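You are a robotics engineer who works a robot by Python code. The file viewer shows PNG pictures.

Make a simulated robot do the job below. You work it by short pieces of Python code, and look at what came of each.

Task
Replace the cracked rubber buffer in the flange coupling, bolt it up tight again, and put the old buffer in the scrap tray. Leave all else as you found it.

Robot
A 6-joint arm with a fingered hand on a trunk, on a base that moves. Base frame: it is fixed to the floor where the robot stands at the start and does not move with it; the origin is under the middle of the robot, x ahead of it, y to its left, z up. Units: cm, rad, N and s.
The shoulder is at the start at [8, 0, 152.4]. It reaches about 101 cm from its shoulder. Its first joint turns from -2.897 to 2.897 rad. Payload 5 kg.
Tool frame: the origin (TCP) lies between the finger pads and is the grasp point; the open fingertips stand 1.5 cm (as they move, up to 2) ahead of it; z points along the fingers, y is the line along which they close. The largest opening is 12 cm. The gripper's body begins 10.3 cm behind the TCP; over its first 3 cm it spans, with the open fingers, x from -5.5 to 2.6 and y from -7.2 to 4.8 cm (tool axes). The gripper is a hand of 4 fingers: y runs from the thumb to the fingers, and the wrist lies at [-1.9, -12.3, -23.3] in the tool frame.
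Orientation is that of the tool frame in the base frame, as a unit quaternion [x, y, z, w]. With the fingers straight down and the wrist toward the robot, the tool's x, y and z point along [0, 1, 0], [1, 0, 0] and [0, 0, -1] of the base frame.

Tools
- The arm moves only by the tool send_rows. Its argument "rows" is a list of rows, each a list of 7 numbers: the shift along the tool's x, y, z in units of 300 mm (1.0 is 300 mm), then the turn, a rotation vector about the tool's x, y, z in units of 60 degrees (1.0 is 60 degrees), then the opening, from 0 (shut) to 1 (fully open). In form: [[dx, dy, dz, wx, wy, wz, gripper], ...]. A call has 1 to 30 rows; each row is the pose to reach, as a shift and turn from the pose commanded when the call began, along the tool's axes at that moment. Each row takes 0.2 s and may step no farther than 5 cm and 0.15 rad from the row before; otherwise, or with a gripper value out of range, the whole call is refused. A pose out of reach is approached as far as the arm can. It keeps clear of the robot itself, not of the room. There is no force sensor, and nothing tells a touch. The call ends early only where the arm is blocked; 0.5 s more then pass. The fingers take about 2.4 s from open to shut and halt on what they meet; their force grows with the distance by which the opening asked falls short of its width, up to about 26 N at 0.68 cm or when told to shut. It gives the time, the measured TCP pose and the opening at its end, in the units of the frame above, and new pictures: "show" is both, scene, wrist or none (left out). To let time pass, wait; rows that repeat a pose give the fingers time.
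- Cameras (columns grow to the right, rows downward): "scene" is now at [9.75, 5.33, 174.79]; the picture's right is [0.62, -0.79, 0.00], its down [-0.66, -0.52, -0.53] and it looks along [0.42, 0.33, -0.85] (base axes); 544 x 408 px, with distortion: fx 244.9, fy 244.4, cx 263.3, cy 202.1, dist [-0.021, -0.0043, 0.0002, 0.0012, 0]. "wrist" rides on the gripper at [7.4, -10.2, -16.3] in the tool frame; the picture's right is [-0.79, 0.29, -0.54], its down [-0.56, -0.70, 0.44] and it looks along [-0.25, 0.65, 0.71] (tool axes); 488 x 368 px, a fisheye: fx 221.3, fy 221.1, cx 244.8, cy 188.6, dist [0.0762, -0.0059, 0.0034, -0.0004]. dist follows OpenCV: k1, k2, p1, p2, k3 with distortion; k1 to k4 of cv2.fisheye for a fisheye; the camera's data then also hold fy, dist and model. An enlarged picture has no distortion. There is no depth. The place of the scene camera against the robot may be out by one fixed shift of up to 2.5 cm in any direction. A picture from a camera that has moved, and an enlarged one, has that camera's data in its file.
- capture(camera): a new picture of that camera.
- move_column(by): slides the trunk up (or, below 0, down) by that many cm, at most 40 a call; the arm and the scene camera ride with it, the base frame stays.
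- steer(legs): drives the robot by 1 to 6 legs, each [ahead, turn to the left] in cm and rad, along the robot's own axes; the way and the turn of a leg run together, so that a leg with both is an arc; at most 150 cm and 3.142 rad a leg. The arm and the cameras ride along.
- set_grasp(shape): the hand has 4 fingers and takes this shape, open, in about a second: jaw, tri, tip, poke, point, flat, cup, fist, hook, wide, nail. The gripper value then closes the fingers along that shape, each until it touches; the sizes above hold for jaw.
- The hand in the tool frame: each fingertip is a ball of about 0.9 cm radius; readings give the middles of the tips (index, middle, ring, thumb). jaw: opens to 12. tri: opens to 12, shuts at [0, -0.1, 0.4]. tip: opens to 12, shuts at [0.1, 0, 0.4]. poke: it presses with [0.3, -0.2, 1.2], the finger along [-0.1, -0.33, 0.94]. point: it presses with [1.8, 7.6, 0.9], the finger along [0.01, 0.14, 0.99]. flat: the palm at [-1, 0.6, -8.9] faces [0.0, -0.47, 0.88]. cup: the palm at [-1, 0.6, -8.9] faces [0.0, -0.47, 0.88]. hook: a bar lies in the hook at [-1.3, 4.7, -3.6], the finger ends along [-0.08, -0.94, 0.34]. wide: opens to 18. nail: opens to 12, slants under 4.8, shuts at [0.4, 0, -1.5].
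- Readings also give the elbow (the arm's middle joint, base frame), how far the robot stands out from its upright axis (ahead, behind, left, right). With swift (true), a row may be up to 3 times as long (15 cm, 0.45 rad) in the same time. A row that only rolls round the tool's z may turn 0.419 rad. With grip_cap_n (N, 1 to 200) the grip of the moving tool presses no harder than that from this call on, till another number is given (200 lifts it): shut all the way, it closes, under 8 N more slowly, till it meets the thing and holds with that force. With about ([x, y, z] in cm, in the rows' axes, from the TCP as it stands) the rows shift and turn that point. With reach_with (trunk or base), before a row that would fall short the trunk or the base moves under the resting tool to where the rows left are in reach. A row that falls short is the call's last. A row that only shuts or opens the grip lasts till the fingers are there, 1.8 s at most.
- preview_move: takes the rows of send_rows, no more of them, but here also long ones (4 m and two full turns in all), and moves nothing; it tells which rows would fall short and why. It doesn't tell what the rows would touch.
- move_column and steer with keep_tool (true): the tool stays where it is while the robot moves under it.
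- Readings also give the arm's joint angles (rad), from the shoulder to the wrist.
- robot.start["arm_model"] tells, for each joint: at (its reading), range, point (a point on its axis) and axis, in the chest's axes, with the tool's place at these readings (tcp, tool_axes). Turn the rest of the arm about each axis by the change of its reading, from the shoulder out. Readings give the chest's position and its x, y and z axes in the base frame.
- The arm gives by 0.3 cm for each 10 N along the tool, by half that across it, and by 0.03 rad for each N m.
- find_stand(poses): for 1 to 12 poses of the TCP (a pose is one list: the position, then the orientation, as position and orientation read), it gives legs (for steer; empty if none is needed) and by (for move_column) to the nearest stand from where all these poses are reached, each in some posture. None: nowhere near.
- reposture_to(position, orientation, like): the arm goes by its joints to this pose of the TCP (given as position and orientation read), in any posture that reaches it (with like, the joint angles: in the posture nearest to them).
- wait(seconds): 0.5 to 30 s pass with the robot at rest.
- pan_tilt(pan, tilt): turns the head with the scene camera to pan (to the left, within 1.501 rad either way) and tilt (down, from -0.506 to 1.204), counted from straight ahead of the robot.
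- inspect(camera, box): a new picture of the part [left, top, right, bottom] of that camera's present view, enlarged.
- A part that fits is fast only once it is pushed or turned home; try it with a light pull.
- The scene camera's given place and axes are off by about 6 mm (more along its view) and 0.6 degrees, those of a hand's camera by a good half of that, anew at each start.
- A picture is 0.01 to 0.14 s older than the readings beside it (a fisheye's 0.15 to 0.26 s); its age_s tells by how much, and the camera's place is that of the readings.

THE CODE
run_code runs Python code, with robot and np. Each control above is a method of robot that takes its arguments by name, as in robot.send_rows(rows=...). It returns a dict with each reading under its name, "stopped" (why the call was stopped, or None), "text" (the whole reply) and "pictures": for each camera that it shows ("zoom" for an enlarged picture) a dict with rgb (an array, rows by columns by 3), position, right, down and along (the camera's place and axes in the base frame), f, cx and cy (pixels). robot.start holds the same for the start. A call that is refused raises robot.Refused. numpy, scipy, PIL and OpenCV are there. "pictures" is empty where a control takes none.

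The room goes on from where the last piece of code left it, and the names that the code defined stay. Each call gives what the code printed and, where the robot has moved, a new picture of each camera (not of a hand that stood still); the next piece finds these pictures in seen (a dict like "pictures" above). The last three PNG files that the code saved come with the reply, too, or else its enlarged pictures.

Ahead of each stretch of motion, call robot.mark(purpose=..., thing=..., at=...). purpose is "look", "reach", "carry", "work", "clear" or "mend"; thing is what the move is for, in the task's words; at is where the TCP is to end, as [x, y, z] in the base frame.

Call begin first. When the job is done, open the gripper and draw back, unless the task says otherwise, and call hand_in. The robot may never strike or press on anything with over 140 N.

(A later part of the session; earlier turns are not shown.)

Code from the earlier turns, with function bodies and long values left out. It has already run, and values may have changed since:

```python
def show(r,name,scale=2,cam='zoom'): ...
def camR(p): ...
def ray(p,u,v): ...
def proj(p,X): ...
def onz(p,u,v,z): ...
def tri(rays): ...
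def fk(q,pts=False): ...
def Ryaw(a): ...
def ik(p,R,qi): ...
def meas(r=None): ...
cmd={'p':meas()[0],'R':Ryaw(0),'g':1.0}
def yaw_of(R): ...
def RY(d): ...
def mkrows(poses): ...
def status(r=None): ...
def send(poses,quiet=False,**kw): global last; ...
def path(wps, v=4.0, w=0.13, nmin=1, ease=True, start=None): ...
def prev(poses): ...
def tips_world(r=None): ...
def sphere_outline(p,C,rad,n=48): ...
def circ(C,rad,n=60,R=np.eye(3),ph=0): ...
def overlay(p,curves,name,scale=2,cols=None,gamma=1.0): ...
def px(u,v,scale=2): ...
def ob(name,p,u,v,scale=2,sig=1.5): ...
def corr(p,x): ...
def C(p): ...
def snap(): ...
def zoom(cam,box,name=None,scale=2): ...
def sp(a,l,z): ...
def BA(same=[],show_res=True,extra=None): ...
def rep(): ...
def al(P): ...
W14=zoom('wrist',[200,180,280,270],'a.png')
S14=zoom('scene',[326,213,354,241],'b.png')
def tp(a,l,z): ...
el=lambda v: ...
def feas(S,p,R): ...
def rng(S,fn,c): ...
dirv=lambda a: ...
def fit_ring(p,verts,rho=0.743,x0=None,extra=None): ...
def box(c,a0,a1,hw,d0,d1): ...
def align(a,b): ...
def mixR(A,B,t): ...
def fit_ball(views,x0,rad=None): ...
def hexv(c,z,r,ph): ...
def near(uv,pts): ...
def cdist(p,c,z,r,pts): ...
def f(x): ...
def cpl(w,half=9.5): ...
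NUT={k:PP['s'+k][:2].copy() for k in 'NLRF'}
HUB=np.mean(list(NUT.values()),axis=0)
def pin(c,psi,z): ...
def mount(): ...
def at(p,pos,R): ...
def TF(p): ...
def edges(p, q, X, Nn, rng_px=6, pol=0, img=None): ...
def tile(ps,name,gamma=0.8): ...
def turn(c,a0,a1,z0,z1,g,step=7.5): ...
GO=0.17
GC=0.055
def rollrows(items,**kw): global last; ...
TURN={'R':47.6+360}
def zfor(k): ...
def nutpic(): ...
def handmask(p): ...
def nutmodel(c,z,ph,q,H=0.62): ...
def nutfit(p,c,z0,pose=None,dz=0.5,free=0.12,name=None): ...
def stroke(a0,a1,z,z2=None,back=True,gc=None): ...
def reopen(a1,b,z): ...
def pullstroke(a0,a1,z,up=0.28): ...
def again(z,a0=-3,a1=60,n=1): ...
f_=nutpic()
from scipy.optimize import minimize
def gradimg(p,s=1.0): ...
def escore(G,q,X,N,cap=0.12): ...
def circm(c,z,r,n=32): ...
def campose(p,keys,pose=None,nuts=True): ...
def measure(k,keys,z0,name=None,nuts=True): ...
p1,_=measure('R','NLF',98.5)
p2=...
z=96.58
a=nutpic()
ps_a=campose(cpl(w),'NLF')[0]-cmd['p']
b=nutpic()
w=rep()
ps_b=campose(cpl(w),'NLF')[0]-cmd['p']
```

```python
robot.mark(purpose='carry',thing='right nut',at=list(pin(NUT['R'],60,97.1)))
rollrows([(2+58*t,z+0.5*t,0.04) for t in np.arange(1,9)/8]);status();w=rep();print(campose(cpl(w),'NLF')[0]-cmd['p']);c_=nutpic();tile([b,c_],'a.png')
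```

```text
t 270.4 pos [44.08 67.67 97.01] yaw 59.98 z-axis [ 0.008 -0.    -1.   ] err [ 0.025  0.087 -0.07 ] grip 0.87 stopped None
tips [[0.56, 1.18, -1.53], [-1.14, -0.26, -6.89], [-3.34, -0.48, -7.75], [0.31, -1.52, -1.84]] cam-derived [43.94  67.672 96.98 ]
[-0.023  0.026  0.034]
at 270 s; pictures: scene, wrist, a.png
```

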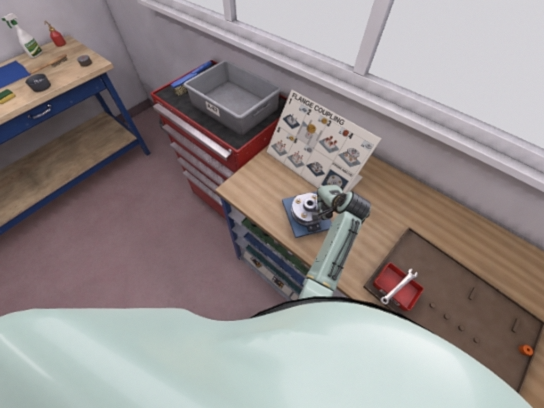

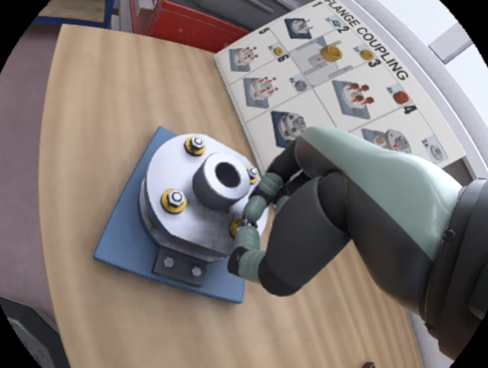

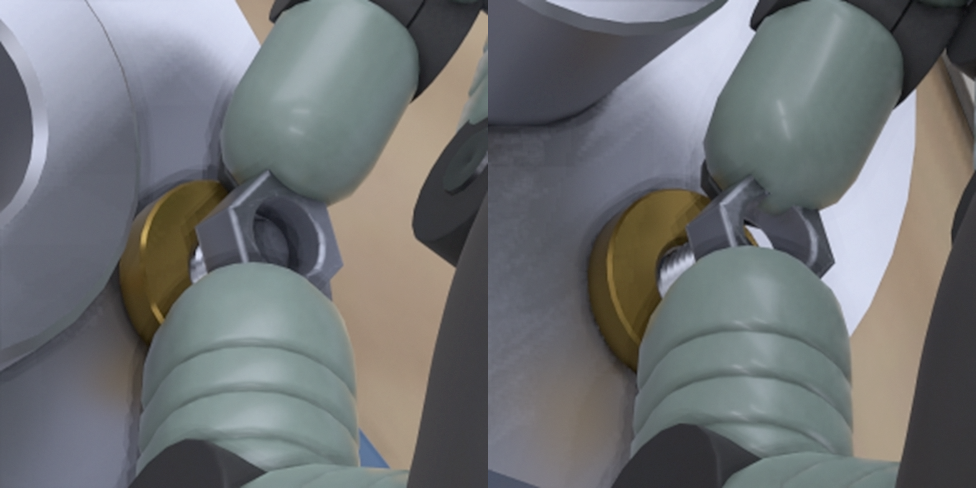

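```python
X,e=tri([ray(C(S14),*px(520,415)),ray(C(W14),*px(838,372))]);print('middle barrel',W14['Rt'].T@(X-W14['tcp']),e)
PARK={'R':np.array([45.5,52.0]),'L':np.array([41.5,54.5]),'N':np.array([38.5,49.0]),'F':np.array([42.5,46.0])}
k='R';psi=50
robot.mark(purpose='carry',thing='right nut',at=list(pin(PARK[k],psi,89.8)))
r=send(path([(cmd['p']+[0,-0.2,1.6],60,0.04),(pin(NUT['R']+[1,-6],56,99.0),56,0.04),(pin(PARK[k]+[0,1.0],psi,94),psi,0.04),(pin(PARK[k],psi,90.6),psi,0.04)],v=3))
rep();a=nutpic()
r=send([(pin(PARK[k],psi,90.1),RY(psi),0.04),(pin(PARK[k],psi,89.8),RY(psi),0.04)]);rep();b=nutpic();tile([a,b],'a.png')
```

```text
middle barrel [-0.374  0.641 -3.736] [0.01, 0.01]
t 272.6 pos [45.76 51.65 90.62] yaw 50.27 z-axis [ 0.001 -0.004 -1.   ] err [-0.04  -0.163  0.02 ] grip 0.87 stopped None
tips [[0.56, 1.18, -1.53], [-1.14, -0.26, -6.89], [-3.34, -0.48, -7.75], [0.31, -1.52, -1.84]] cam-derived [45.829 51.837 90.53 ]
t 273.5 pos [45.74 51.65 89.86] yaw 50.27 z-axis [ 0.001 -0.004 -1.   ] err [-0.06  -0.163  0.06 ] grip 0.87 stopped None
tips [[0.56, 1.18, -1.53], [-1.14, -0.26, -6.89], [-3.34, -0.48, -7.75], [0.31, -1.52, -1.84]] cam-derived [45.769 51.817 89.87 ]
at 273 s; pictures: scene, wrist, a.png
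```

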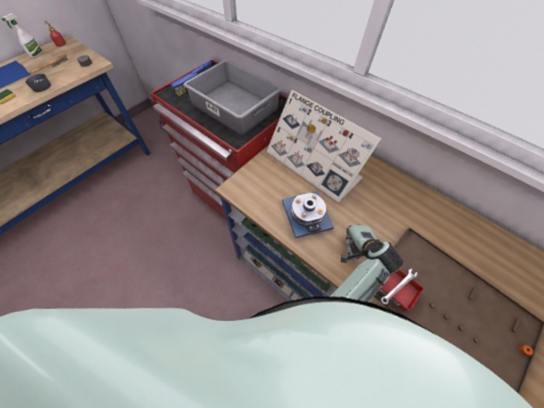

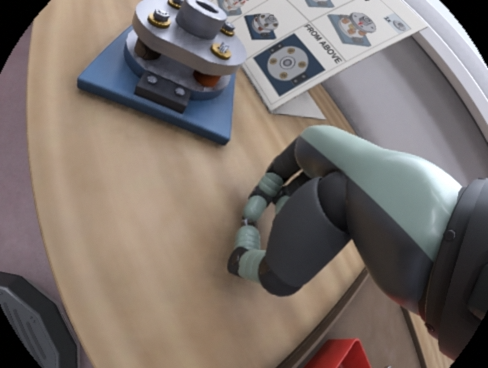

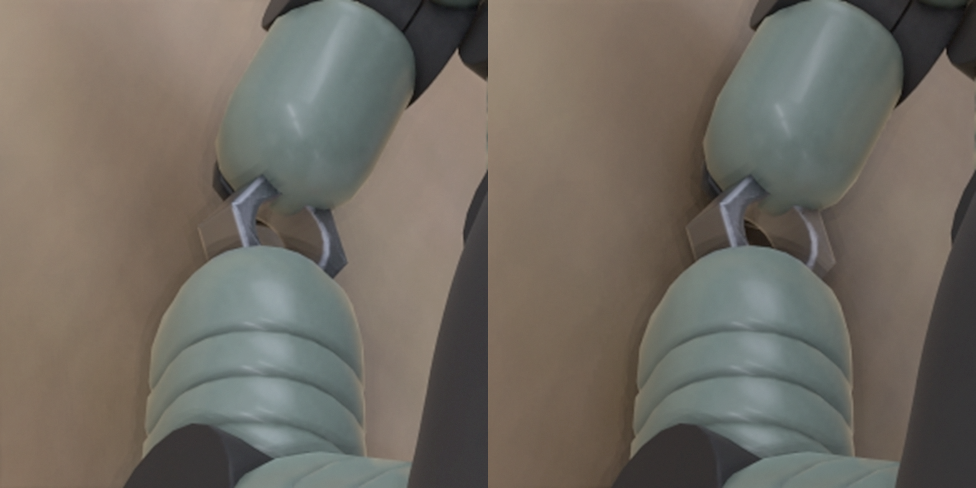

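```python
r=send([(pin(PARK[k],psi,89.62),RY(psi),0.04),(pin(PARK[k],psi,89.62),RY(psi),GO)],grip_cap_n=6);rep();a=nutpic()
robot.mark(purpose='reach',thing='left nut',at=list(pin(NUT['L'],5,96.45)))
r=send(path([(pin(PARK[k],psi,92),psi,GO),(pin(PARK[k]+[-1.5,6],40,99.5),40,GO),(pin(NUT['L']+[0,-5],12,102),12,GO),(pin(NUT['L'],5,99.5),5,GO),(pin(NUT['L'],5,97.4),5,GO)],v=3))
w=rep();Wc=cpl(w);ps=campose(Wc,'NLF');print(ps[0]-cmd['p']);b=nutpic();tile([a,b,Wc],'a.png')
def spic(X,h=12,name=None):
    u,v=proj(C(robot.capture(camera='scene')['pictures']['scene']|{'cam':'scene'}),np.array(X,float))[0]
    return zoom('scene',[u-h,v-h,u+h,v+h],name)
S36=spic([43,51,91],22,'b.png')
```

```text
t 275.2 pos [45.71 51.73 89.62] yaw 50.38 z-axis [ 0.002 -0.007 -1.   ] err [-0.09  -0.083  0.   ] grip 2.1 stopped None
tips [[0.39, 1.95, -1.5], [-1.06, -0.43, -5.73], [-3.33, -0.81, -6.76], [0.31, -2.03, -1.69]] cam-derived [45.749 51.867 89.64 ]
t 278.4 pos [39.91 75.93 97.34] yaw 4.94 z-axis [ 0.007 -0.001 -1.   ] err [ 0.018  0.016 -0.06 ] grip 2.11 stopped None
tips [[0.39, 1.95, -1.5], [-1.26, -0.51, -5.63], [-3.26, -0.74, -6.5], [0.31, -2.03, -1.69]] cam-derived [39.792 75.941 97.39 ]
[-0.163 -0.11   0.069]
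at 278 s; pictures: scene, wrist, a.png, b.png
```

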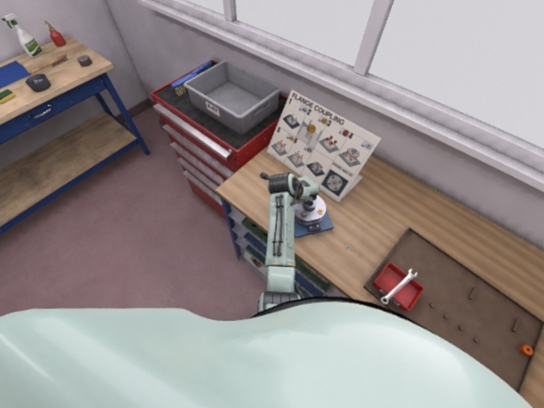

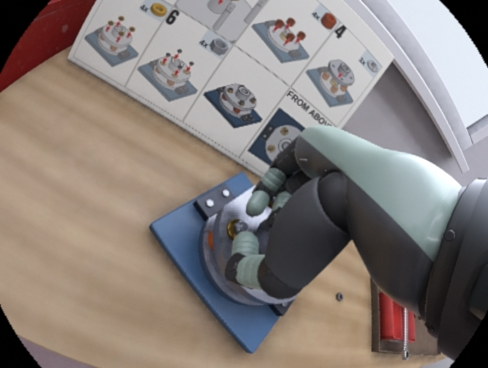

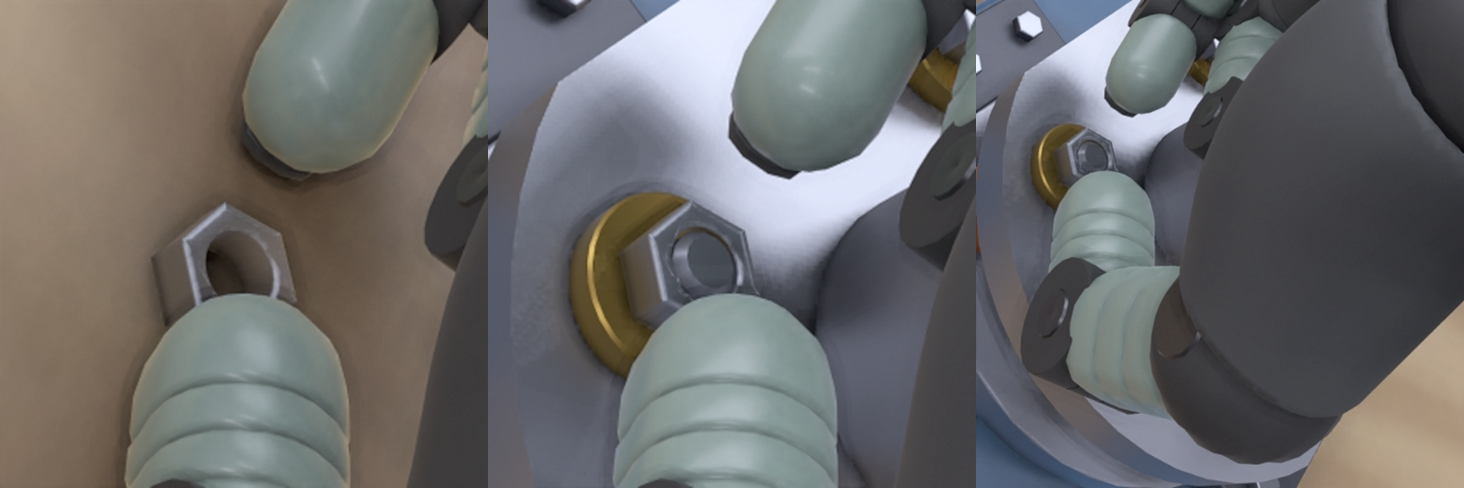

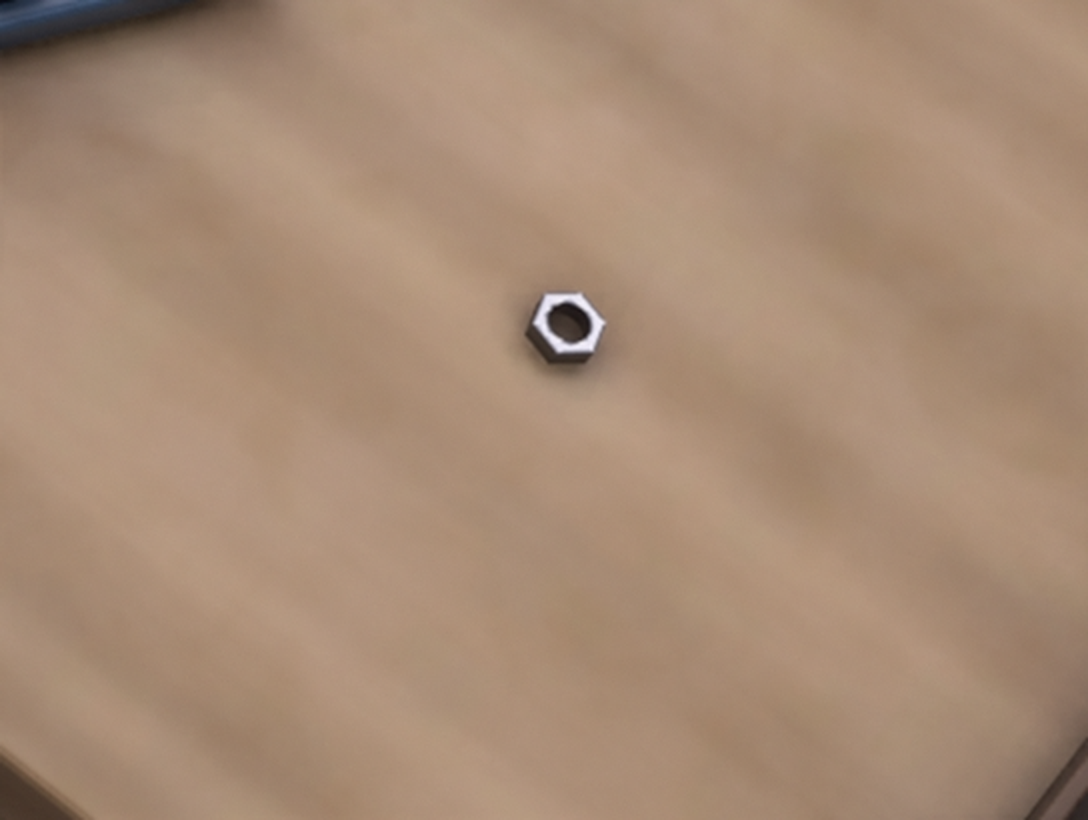

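```python
def nutxy(p,c,z,pose=None,rng_=0.3,name=None,ph0=None):
    pos,R=pose or (cmd['p'],cmd['R']);q=at(p,pos,R);G=gradimg(p,2.2)
    def f(x):
        X,N=nutmodel(x[:2],z,x[2],q);return -escore(G,q,X,N,0.06)
    st=0.06;phs=range(0,60,8) if ph0 is None else [ph0-30]
    x=min((np.r_[c+[a,b],ph] for a in np.arange(-rng_,rng_+1e-6,st) for b in np.arange(-rng_,rng_+1e-6,st) for ph in phs),key=f)
    G=gradimg(p,1.1)
    s=minimize(f,x,method='Nelder-Mead',options=dict(initial_simplex=x+np.r_[np.zeros((1,3)),np.diag([.03,.03,4])],xatol=0.003,fatol=1e-3));x=s.x
    if name: overlay(q,[hexv(x[:2],z,0.745,x[2])[[0,1,2,3,4,5,0]],hexv(x[:2],z-0.62,0.745,x[2])[[0,1,2,3,4,5,0]]],name,gamma=0.8)
    return x[:2],round(float((x[2]+30)%60),1),round(float(-s.fun),2)
cL,ph,sc=nutxy(b,NUT['L'],97.85,name='b.png');print(cL,cL-NUT['L'],ph,sc)
xy,ph_,_=nutxy(a,PARK['R'],91.08,pose=(pin(PARK['R'],50,89.62),RY(50)));print('parked',xy,ph_)
```

```text
[39.927 76.364] [0.115 0.106] 15.9 4.1
parked [45.527 52.134] 12.7
at 278 s; pictures: b.png
```

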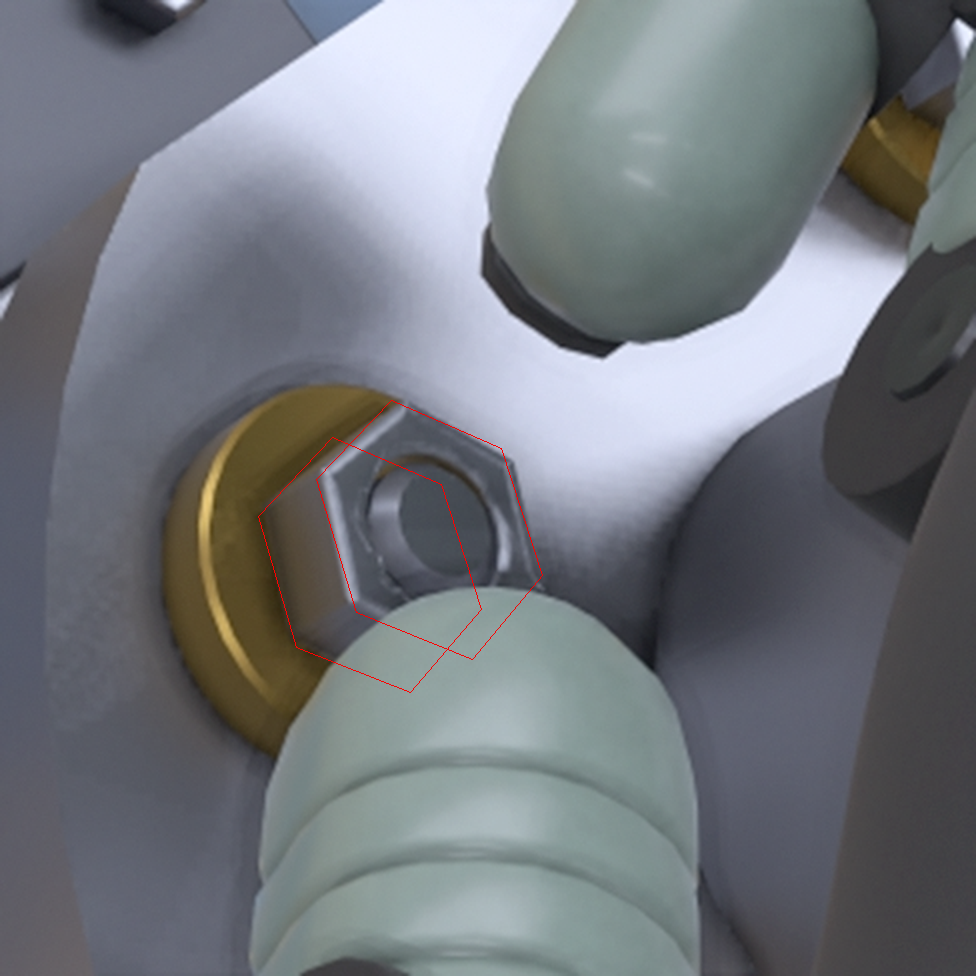

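```python
k='L';c=NUT[k]+[0.08,0.06];z=96.45
r=send([(pin(c,6,96.85),RY(6),GO),(pin(c,6,z),RY(6),GO)],quiet=True)
robot.mark(purpose='work',thing='left nut (unscrew)',at=list(pin(c,60,z)))
rollrows([(6,z,0.0)]+[(6+54*t,z,0.) for t in np.arange(1,8)/7],grip_cap_n=20);status();a=nutpic()
rollrows(reopen(60,-3,z),grip_cap_n=10);status();b=nutpic();print(nutfit(b,c,97.9,dz=0.25))
tile([a,b],'a.png')
```

```text
t 286.1 pos [40.27 76.24 96.82] yaw 59.87 z-axis [ 0.009  0.004 -1.   ] err [0.05  0.054 0.37 ] grip 0.72 stopped None
t 288.5 pos [40.05 76.09 96.64] yaw -3.08 z-axis [ 0.007 -0.004 -1.   ] err [0.126 0.124 0.19 ] grip 2.26 stopped None
(97.87, 58.0, 0.09, 6.8)
at 289 s; pictures: scene, wrist, a.png
```

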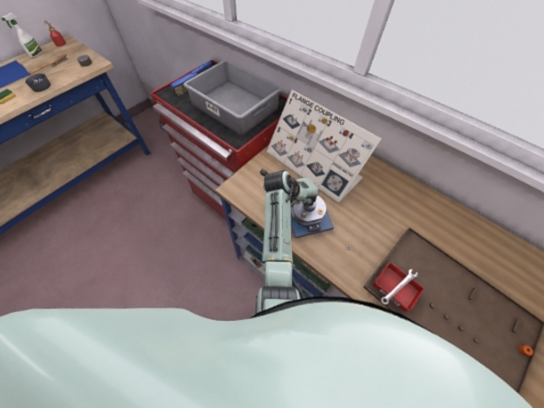

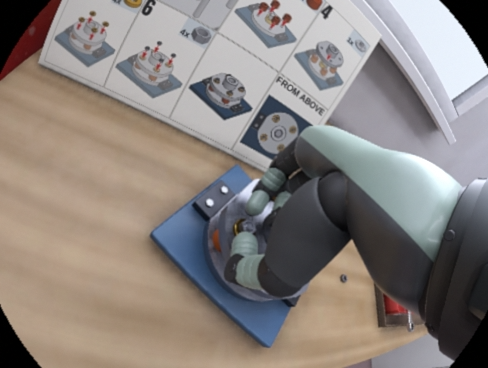

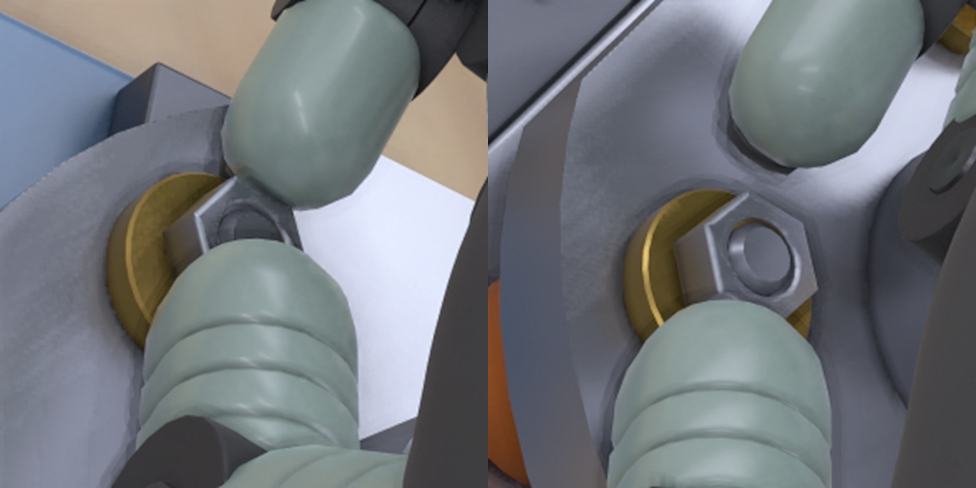

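```python
def unscrew(k,c,a0,a1,n,z,zmax,t0,every=3):
    pics=[]
    for i in range(n):
        it=[]
        for j in range(2):
            z2=min(zmax,z+0.006);it+=stroke(a0,a1,z,z2);z=z2;t0+=60
        rollrows(it,grip_cap_n=10)
        if i%every==every-1 or i==n-1:
            status();pics.append(nutpic());print('turns %.2f'%(t0/360),nutfit(pics[-1],c,97.85+min(0.5,t0/360*0.125),dz=0.24))
    return pics,t0
pics,TURN['L']=unscrew('L',c,-3,60,3,96.55,96.62,49,every=1);tile(pics,'a.png')
```

```text
t 296.5 pos [40.08 75.98 96.47] yaw -2.92 z-axis [ 0.008 -0.006 -1.   ] err [ 0.156  0.014 -0.092] grip 2.12 stopped None
turns 0.47 (97.89, 52.0, 0.06, 6.8)
t 305.4 pos [39.87 75.95 96.54] yaw -3.16 z-axis [ 0.008 -0.006 -1.   ] err [-0.054 -0.016 -0.034] grip 2.12 stopped None
turns 0.80 (97.97, 52.0, -0.02, 7.1)
t 313.9 pos [39.92 75.87 96.55] yaw -3.00 z-axis [ 0.004 -0.002 -1.   ] err [-0.004 -0.096 -0.036] grip 2.18 stopped None
turns 1.14 (97.95, 38.0, -0.02, 7.2)
at 314 s; pictures: scene, wrist, a.png
```

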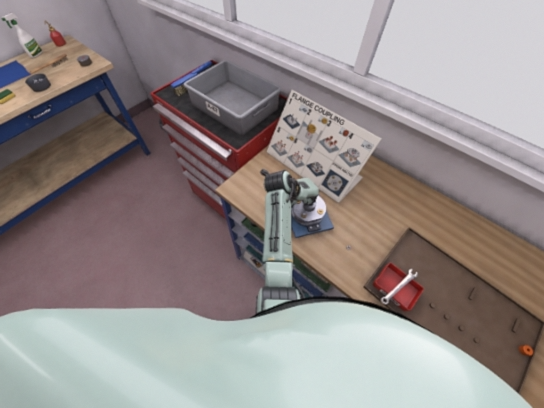

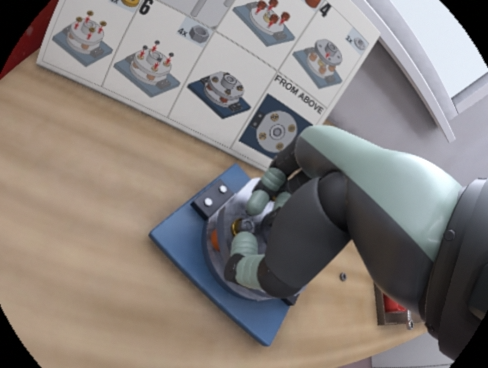

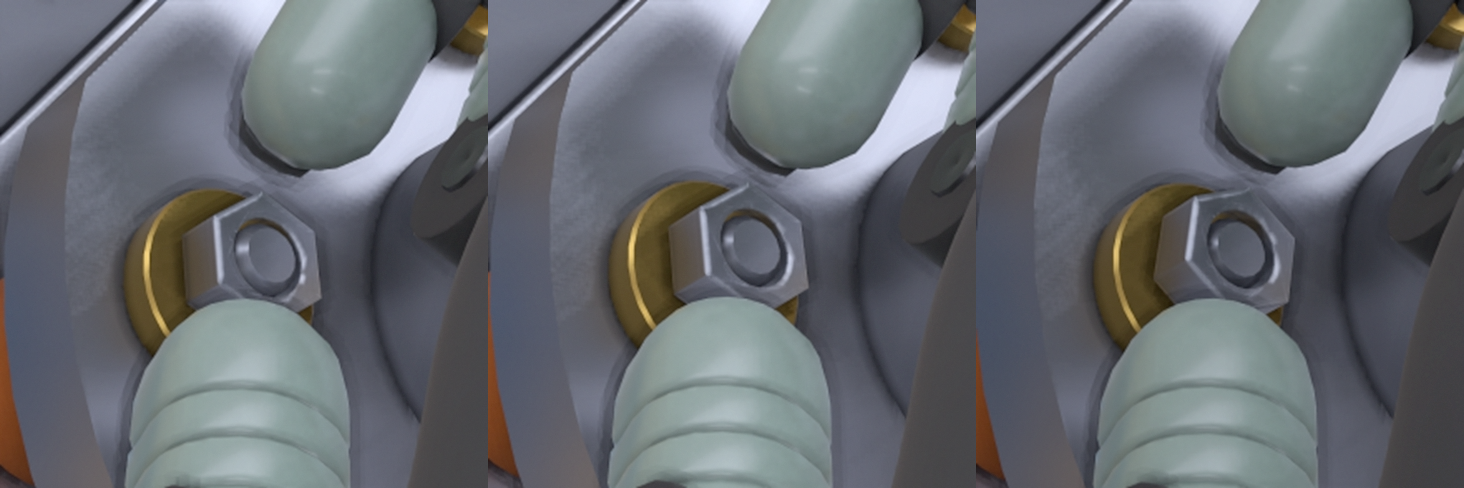

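```python
GC=0.02
pics,TURN['L']=unscrew('L',c,-3,61,8,96.55,96.62,TURN['L'],every=2);tile(pics,'a.png')
```

```text
t 330.5 pos [39.97 75.93 96.59] yaw -3.08 z-axis [ 0.01  -0.002 -1.   ] err [ 0.046 -0.036  0.016] grip 2.1 stopped None
turns 1.80 (98.02, 8.0, -0.03, 7.3)
t 346.4 pos [40.1  76.08 96.68] yaw -3.16 z-axis [ 0.011 -0.003 -1.   ] err [0.176 0.114 0.082] grip 2.14 stopped None
turns 2.47 (98.2, 57.0, 0.03, 6.6)
t 363.4 pos [39.89 75.94 96.61] yaw -3.00 z-axis [ 0.007 -0.004 -1.   ] err [-0.034 -0.026 -0.01 ] grip 2.13 stopped None
turns 3.14 (98.22, 10.0, 0.02, 6.5)
t 380.8 pos [39.92 75.93 96.64] yaw -3.08 z-axis [ 0.006 -0.006 -1.   ] err [-0.004 -0.036  0.02 ] grip 2.16 stopped None
turns 3.80 (98.25, 58.0, -0.1, 7.1)
at 381 s; pictures: scene, wrist, a.png
```

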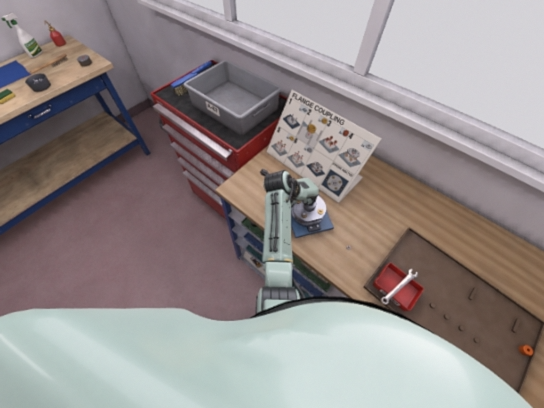

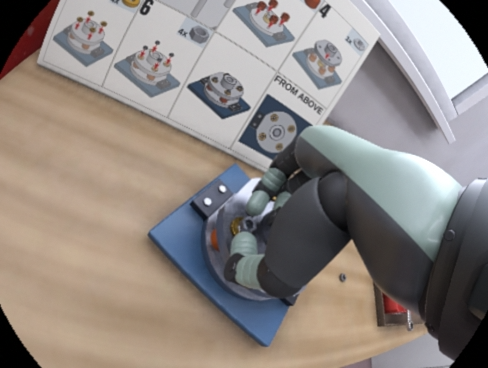

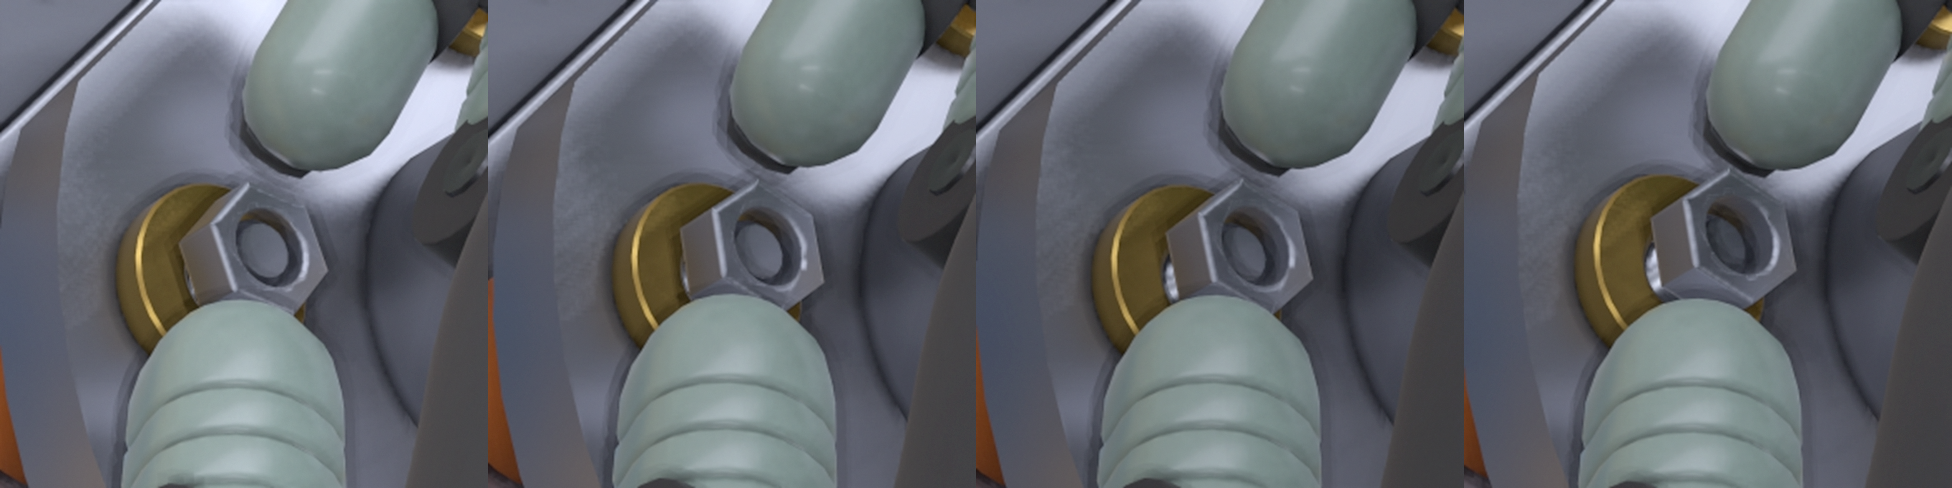

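```python
def liftstroke(a0,a1,z,up=0.5):
    rollrows([(a0,z,0.04)]+[(a0+(a1-a0)*t,z+up*t,0.04) for t in np.arange(1,8)/7],grip_cap_n=11);status()
rollrows(stroke(-3,61,96.6)+stroke(-3,61,96.6),grip_cap_n=10);a=nutpic()
liftstroke(-3,58,96.6);b=nutpic();tile([a,b],'a.png')
```

```text
t 392.8 pos [40.31 76.25 97.07] yaw 58.20 z-axis [ 0.005 -0.005 -1.   ] err [ 0.095  0.075 -0.03 ] grip 0.47 stopped None
at 393 s; pictures: scene, wrist, a.png
```

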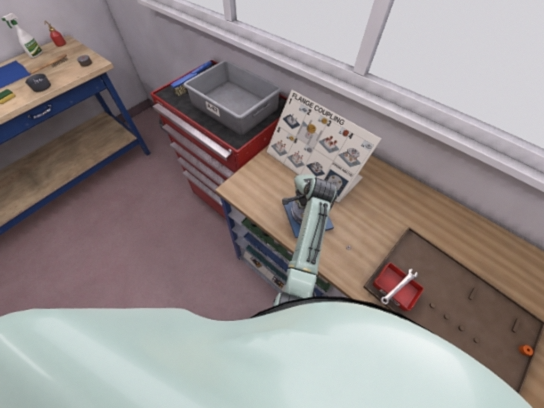

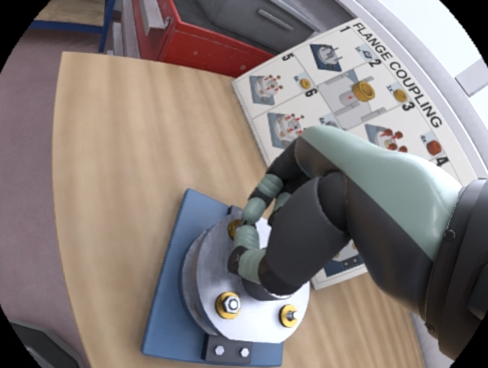

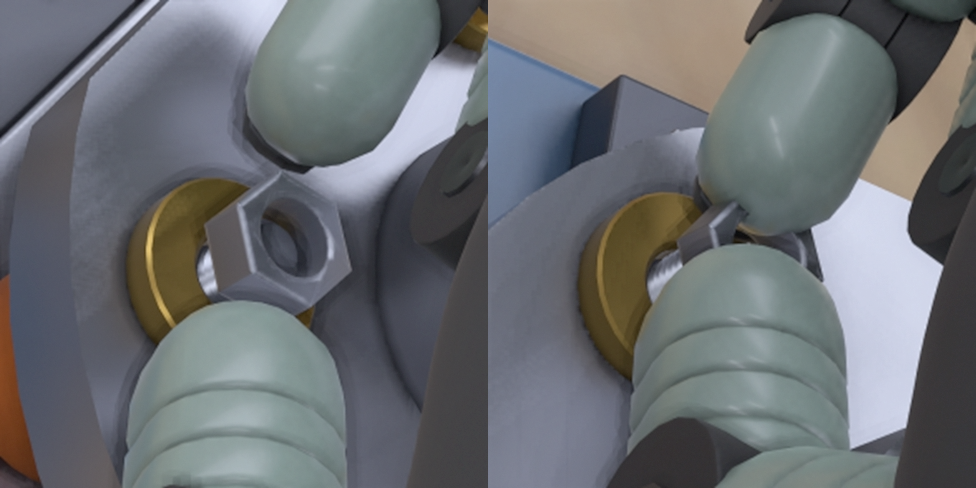

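```python
k='L';psi=50
robot.mark(purpose='carry',thing='left nut',at=list(pin(PARK[k],psi,89.65)))
r=send(path([(cmd['p']+[0,0,1.0],58,0.04),(cmd['p']+[-0.3,-0.5,3.2],57,0.04)],v=1.5),grip_cap_n=7);rep();a=nutpic();Wc=cpl(snap());tile([a,Wc],'a.png')
```

```text
t 394.1 pos [ 39.91  75.74 100.39] yaw 57.23 z-axis [ 0.001 -0.002 -1.   ] err [-0.005  0.065  0.09 ] grip 0.39 stopped None
tips [[0.49, 0.97, -1.41], [-1.09, -0.44, -5.99], [-3.31, -0.77, -7.03], [0.28, -1.49, -1.67]] cam-derived [ 39.887  75.843 100.31 ]
at 394 s; pictures: scene, wrist, a.png
```

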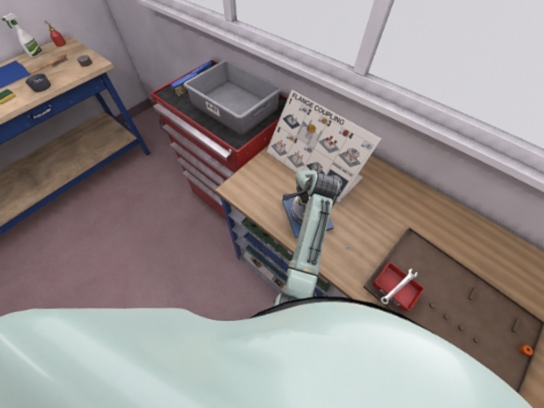

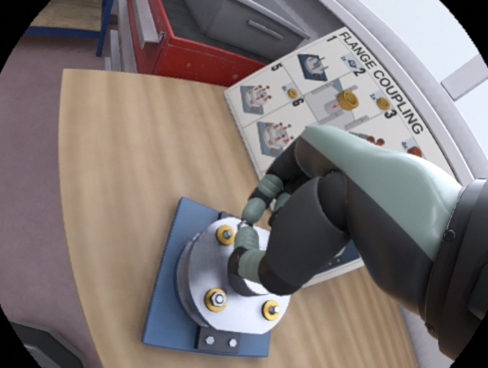

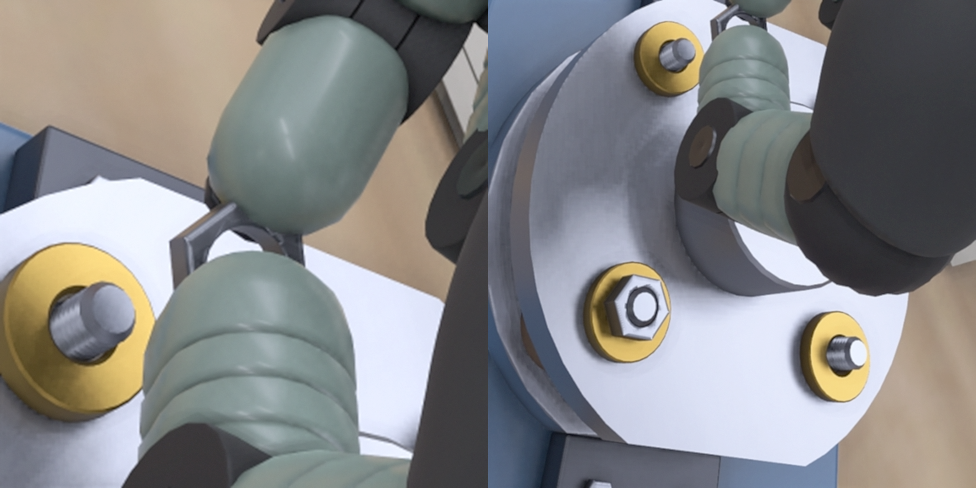

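```python
def park(k,psi,via,g=0.04,zb=89.62):
    r=send(path(via+[(pin(PARK[k]+[0,0.8],psi,94),psi,g),(pin(PARK[k],psi,90.5),psi,g)],v=3),quiet=True)
    r=send([(pin(PARK[k],psi,90.0),RY(psi),g),(pin(PARK[k],psi,zb),RY(psi),g),(pin(PARK[k],psi,zb),RY(psi),GO)],grip_cap_n=5)
    return nutpic()
a=park('L',50,[(pin([39.5,66],55,100.3),55,0.04)])
robot.mark(purpose='reach',thing='near nut',at=list(pin(NUT['N'],126,96.55)))
pp=path([(pin(PARK['L'],52,92),52,GO),(pin([39.5,61],85,99),85,GO),(pin(NUT['N']+[0,-1],120,100),120,GO),(pin(NUT['N'],126,97.4),126,GO)],v=3)
prev(pp+[(pin(NUT['N'],y,96.55),RY(y),GO) for y in(126,135,146)])
tile([a],'a.png')
```

```text
t 398.4 pos [41.87 54.23 89.77] yaw 50.23 z-axis [ 0.003 -0.01  -1.   ] err [ 0.07  -0.083  0.15 ] grip 2.02 stopped None
16 every row is in reach
fingertips at the last pose, as now bent (base frame): [[35.9, 71.0, 97.9], [38.6, 71.0, 102.1], [40.2, 72.6, 103.1], [39.3, 68.9, 98.1]]
at 398 s; pictures: scene, wrist, a.png
```

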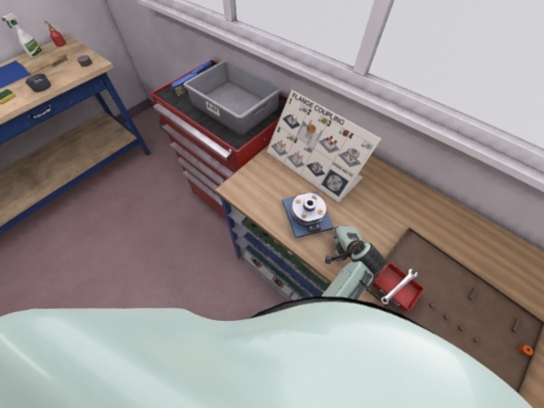

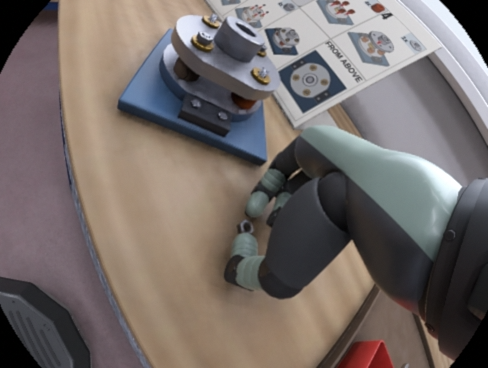

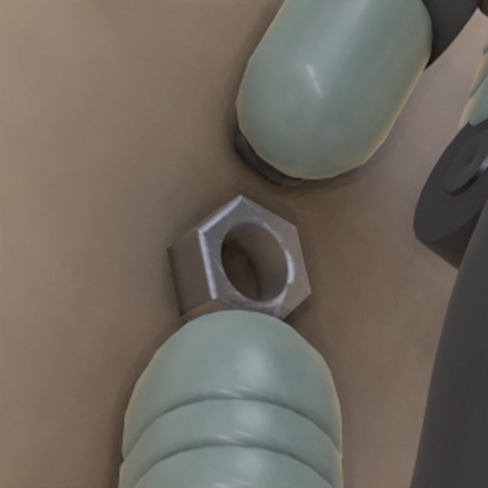

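```python
r=send(pp);w=rep();b=nutpic()
c,ph,sc=nutxy(b,NUT['N'],97.85,name='b.png',ph0=9.4);print(c-NUT['N'],ph,sc)
S37=spic(np.r_[HUB,98],18,'a.png')
```

```text
t 401.4 pos [37.7  70.38 97.39] yaw 126.25 z-axis [ 0.001 -0.01  -1.   ] err [-0.055  0.104 -0.01 ] grip 2.02 stopped None
tips [[0.51, 1.89, -1.4], [-1.1, -0.4, -5.48], [-3.28, -0.83, -6.63], [0.18, -2.15, -1.65]] cam-derived [37.731 70.343 97.42 ]
[-0.058  0.133] 10.1 4.15
at 401 s; pictures: scene, wrist, b.png, a.png
```

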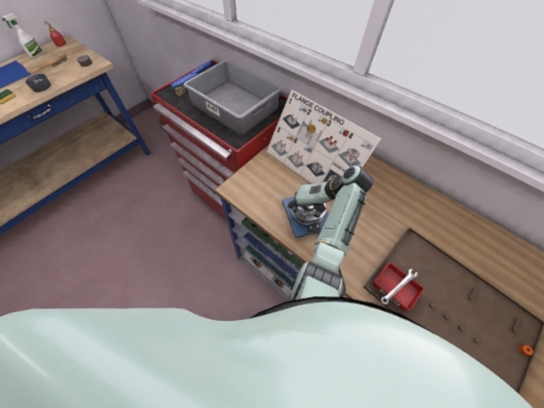

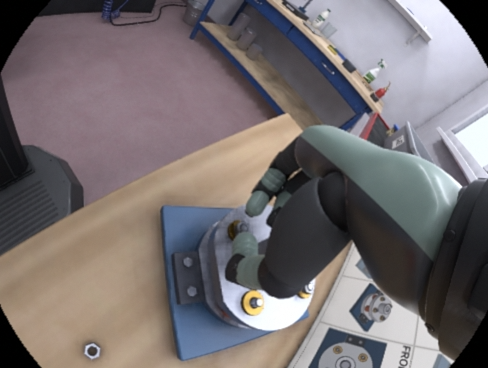

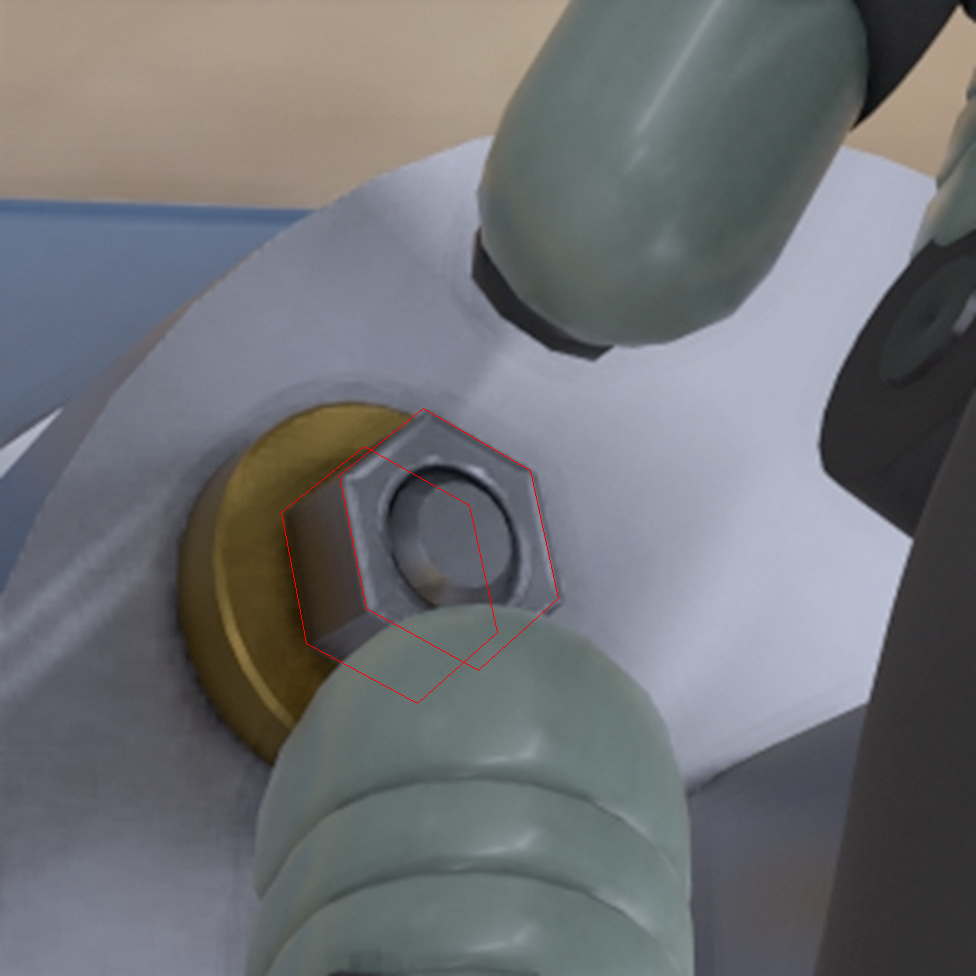

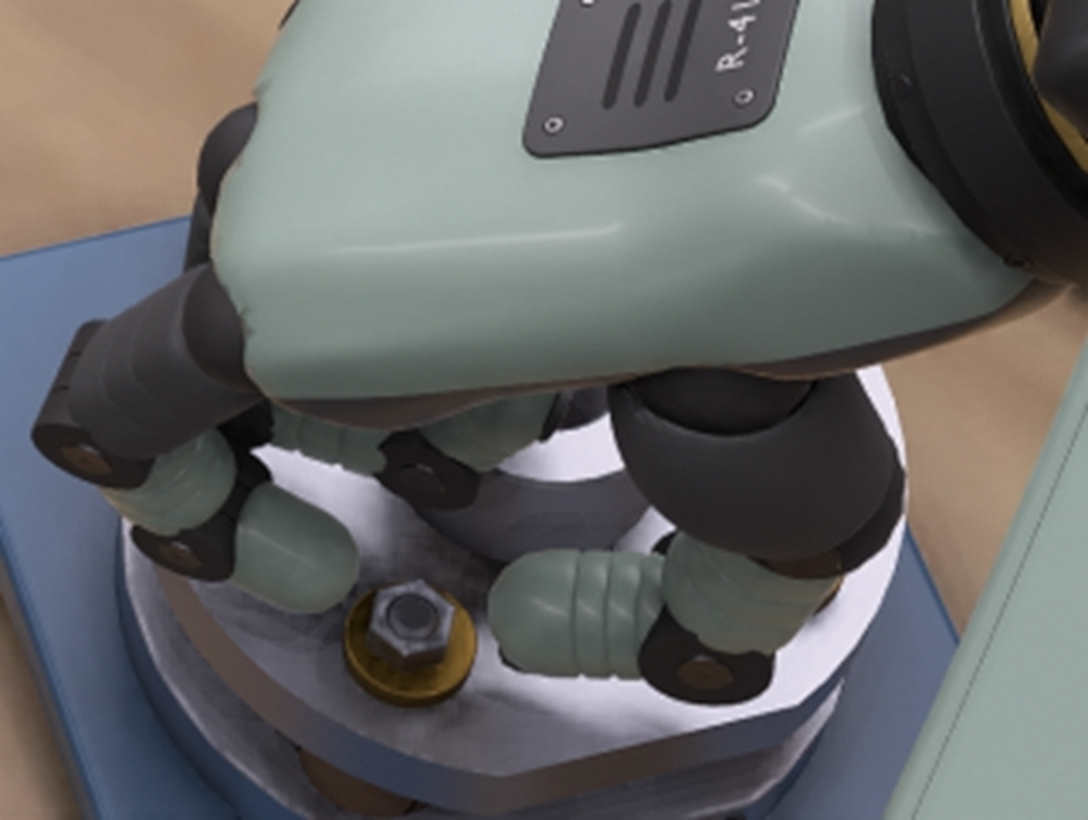

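```python
k='N';c=NUT[k]+[-0.04,0.07];z=96.52
r=send([(pin(c,126,96.85),RY(126),GO),(pin(c,126,z),RY(126),GO)],quiet=True)
robot.mark(purpose='work',thing='near nut (unscrew)',at=list(pin(c,147,z)))
rollrows([(126,z,0.0)]+[(126+21*t,z,0.) for t in np.arange(1,5)/4],grip_cap_n=20);status();a=nutpic()
rollrows(reopen(147,83,z),grip_cap_n=10);status();b=nutpic();print(nutfit(b,c,97.9,dz=0.25))
tile([a,b],'a.png')
```

```text
t 404.4 pos [37.77 70.46 96.44] yaw 147.13 z-axis [ 0.005 -0.004 -1.   ] err [ 0.16   0.039 -0.08 ] grip 0.81 stopped None
t 406.6 pos [37.55 70.05 96.59] yaw 83.00 z-axis [ 0.004 -0.    -1.   ] err [-0.265 -0.057  0.07 ] grip 2.14 stopped None
(98.05, 33.0, 0.13, 6.8)
at 407 s; pictures: scene, wrist, a.png
```

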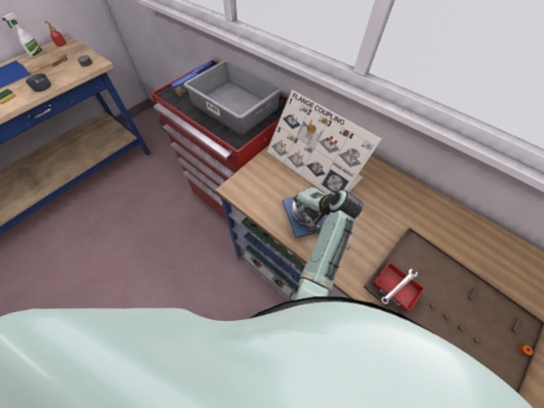

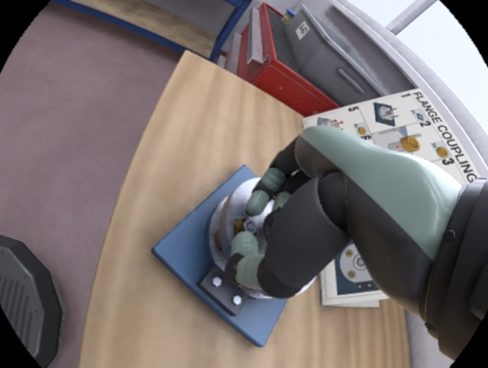

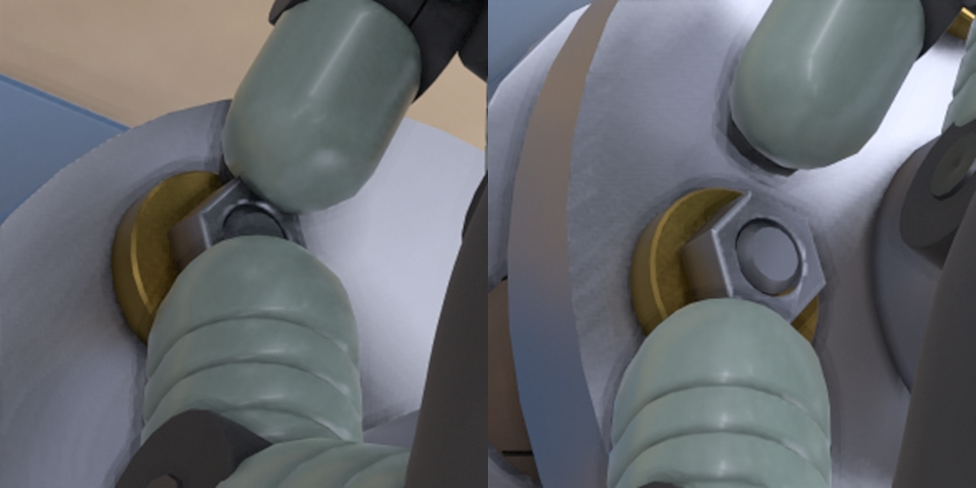

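```python
pics,TURN['N']=unscrew('N',c,84,147,11,96.52,96.6,24,every=4);tile(pics,'a.png')
```

```text
t 437.8 pos [37.84 70.26 96.63] yaw 84.16 z-axis [-0.002 -0.002 -1.   ] err [0.025 0.147 0.062] grip 2.09 stopped None
turns 1.40 (98.0, 21.0, 0.06, 6.8)
t 468.8 pos [37.82 70.05 96.63] yaw 84.16 z-axis [ 0.002 -0.    -1.   ] err [ 0.005 -0.063  0.03 ] grip 2.11 stopped None
turns 2.73 (98.33, 34.0, 0.06, 8.1)
t 491.0 pos [37.86 70.08 96.68] yaw 84.04 z-axis [ 0.004 -0.002 -1.   ] err [ 0.045 -0.033  0.08 ] grip 2.13 stopped None
turns 3.73 (98.44, 25.0, -0.02, 7.7)
at 491 s; pictures: scene, wrist, a.png
```

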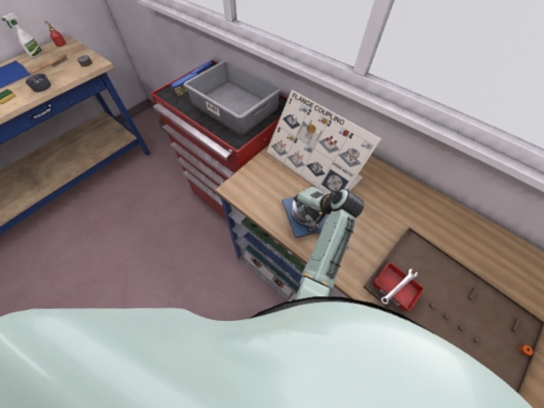

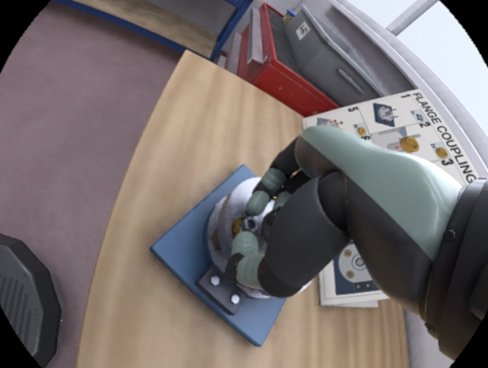

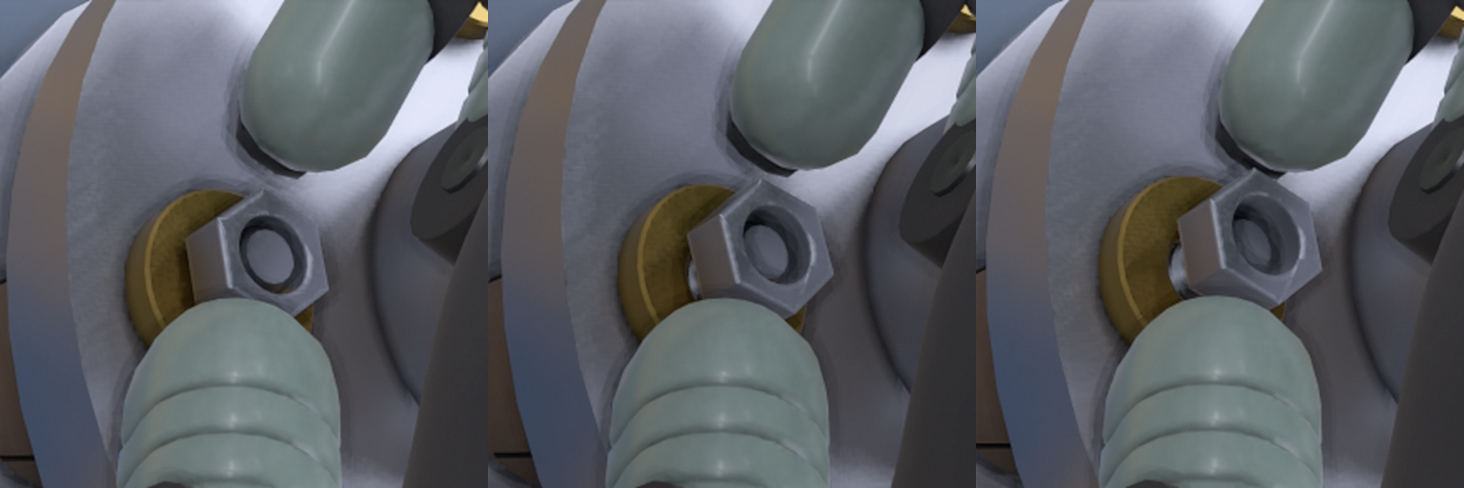

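```python
def liftstroke(a0,a1,z,up=0.5):
    rollrows([(a0,z,0.04)]+[(a0+(a1-a0)*t,z+up*t*t,0.04) for t in np.arange(1,8)/7],grip_cap_n=9);status()
rollrows(stroke(84,147,96.62),grip_cap_n=10);a=nutpic()
liftstroke(84,148,96.62);b=nutpic();tile([a,b],'a.png');S37=spic(np.r_[NUT['N'],98],12,'b.png')
```

```text
t 497.3 pos [37.57 70.52 97.02] yaw 148.25 z-axis [ 0.006  0.001 -1.   ] err [-0.035  0.096 -0.1  ] grip 0.67 stopped None
at 497 s; pictures: scene, wrist, a.png, b.png
```

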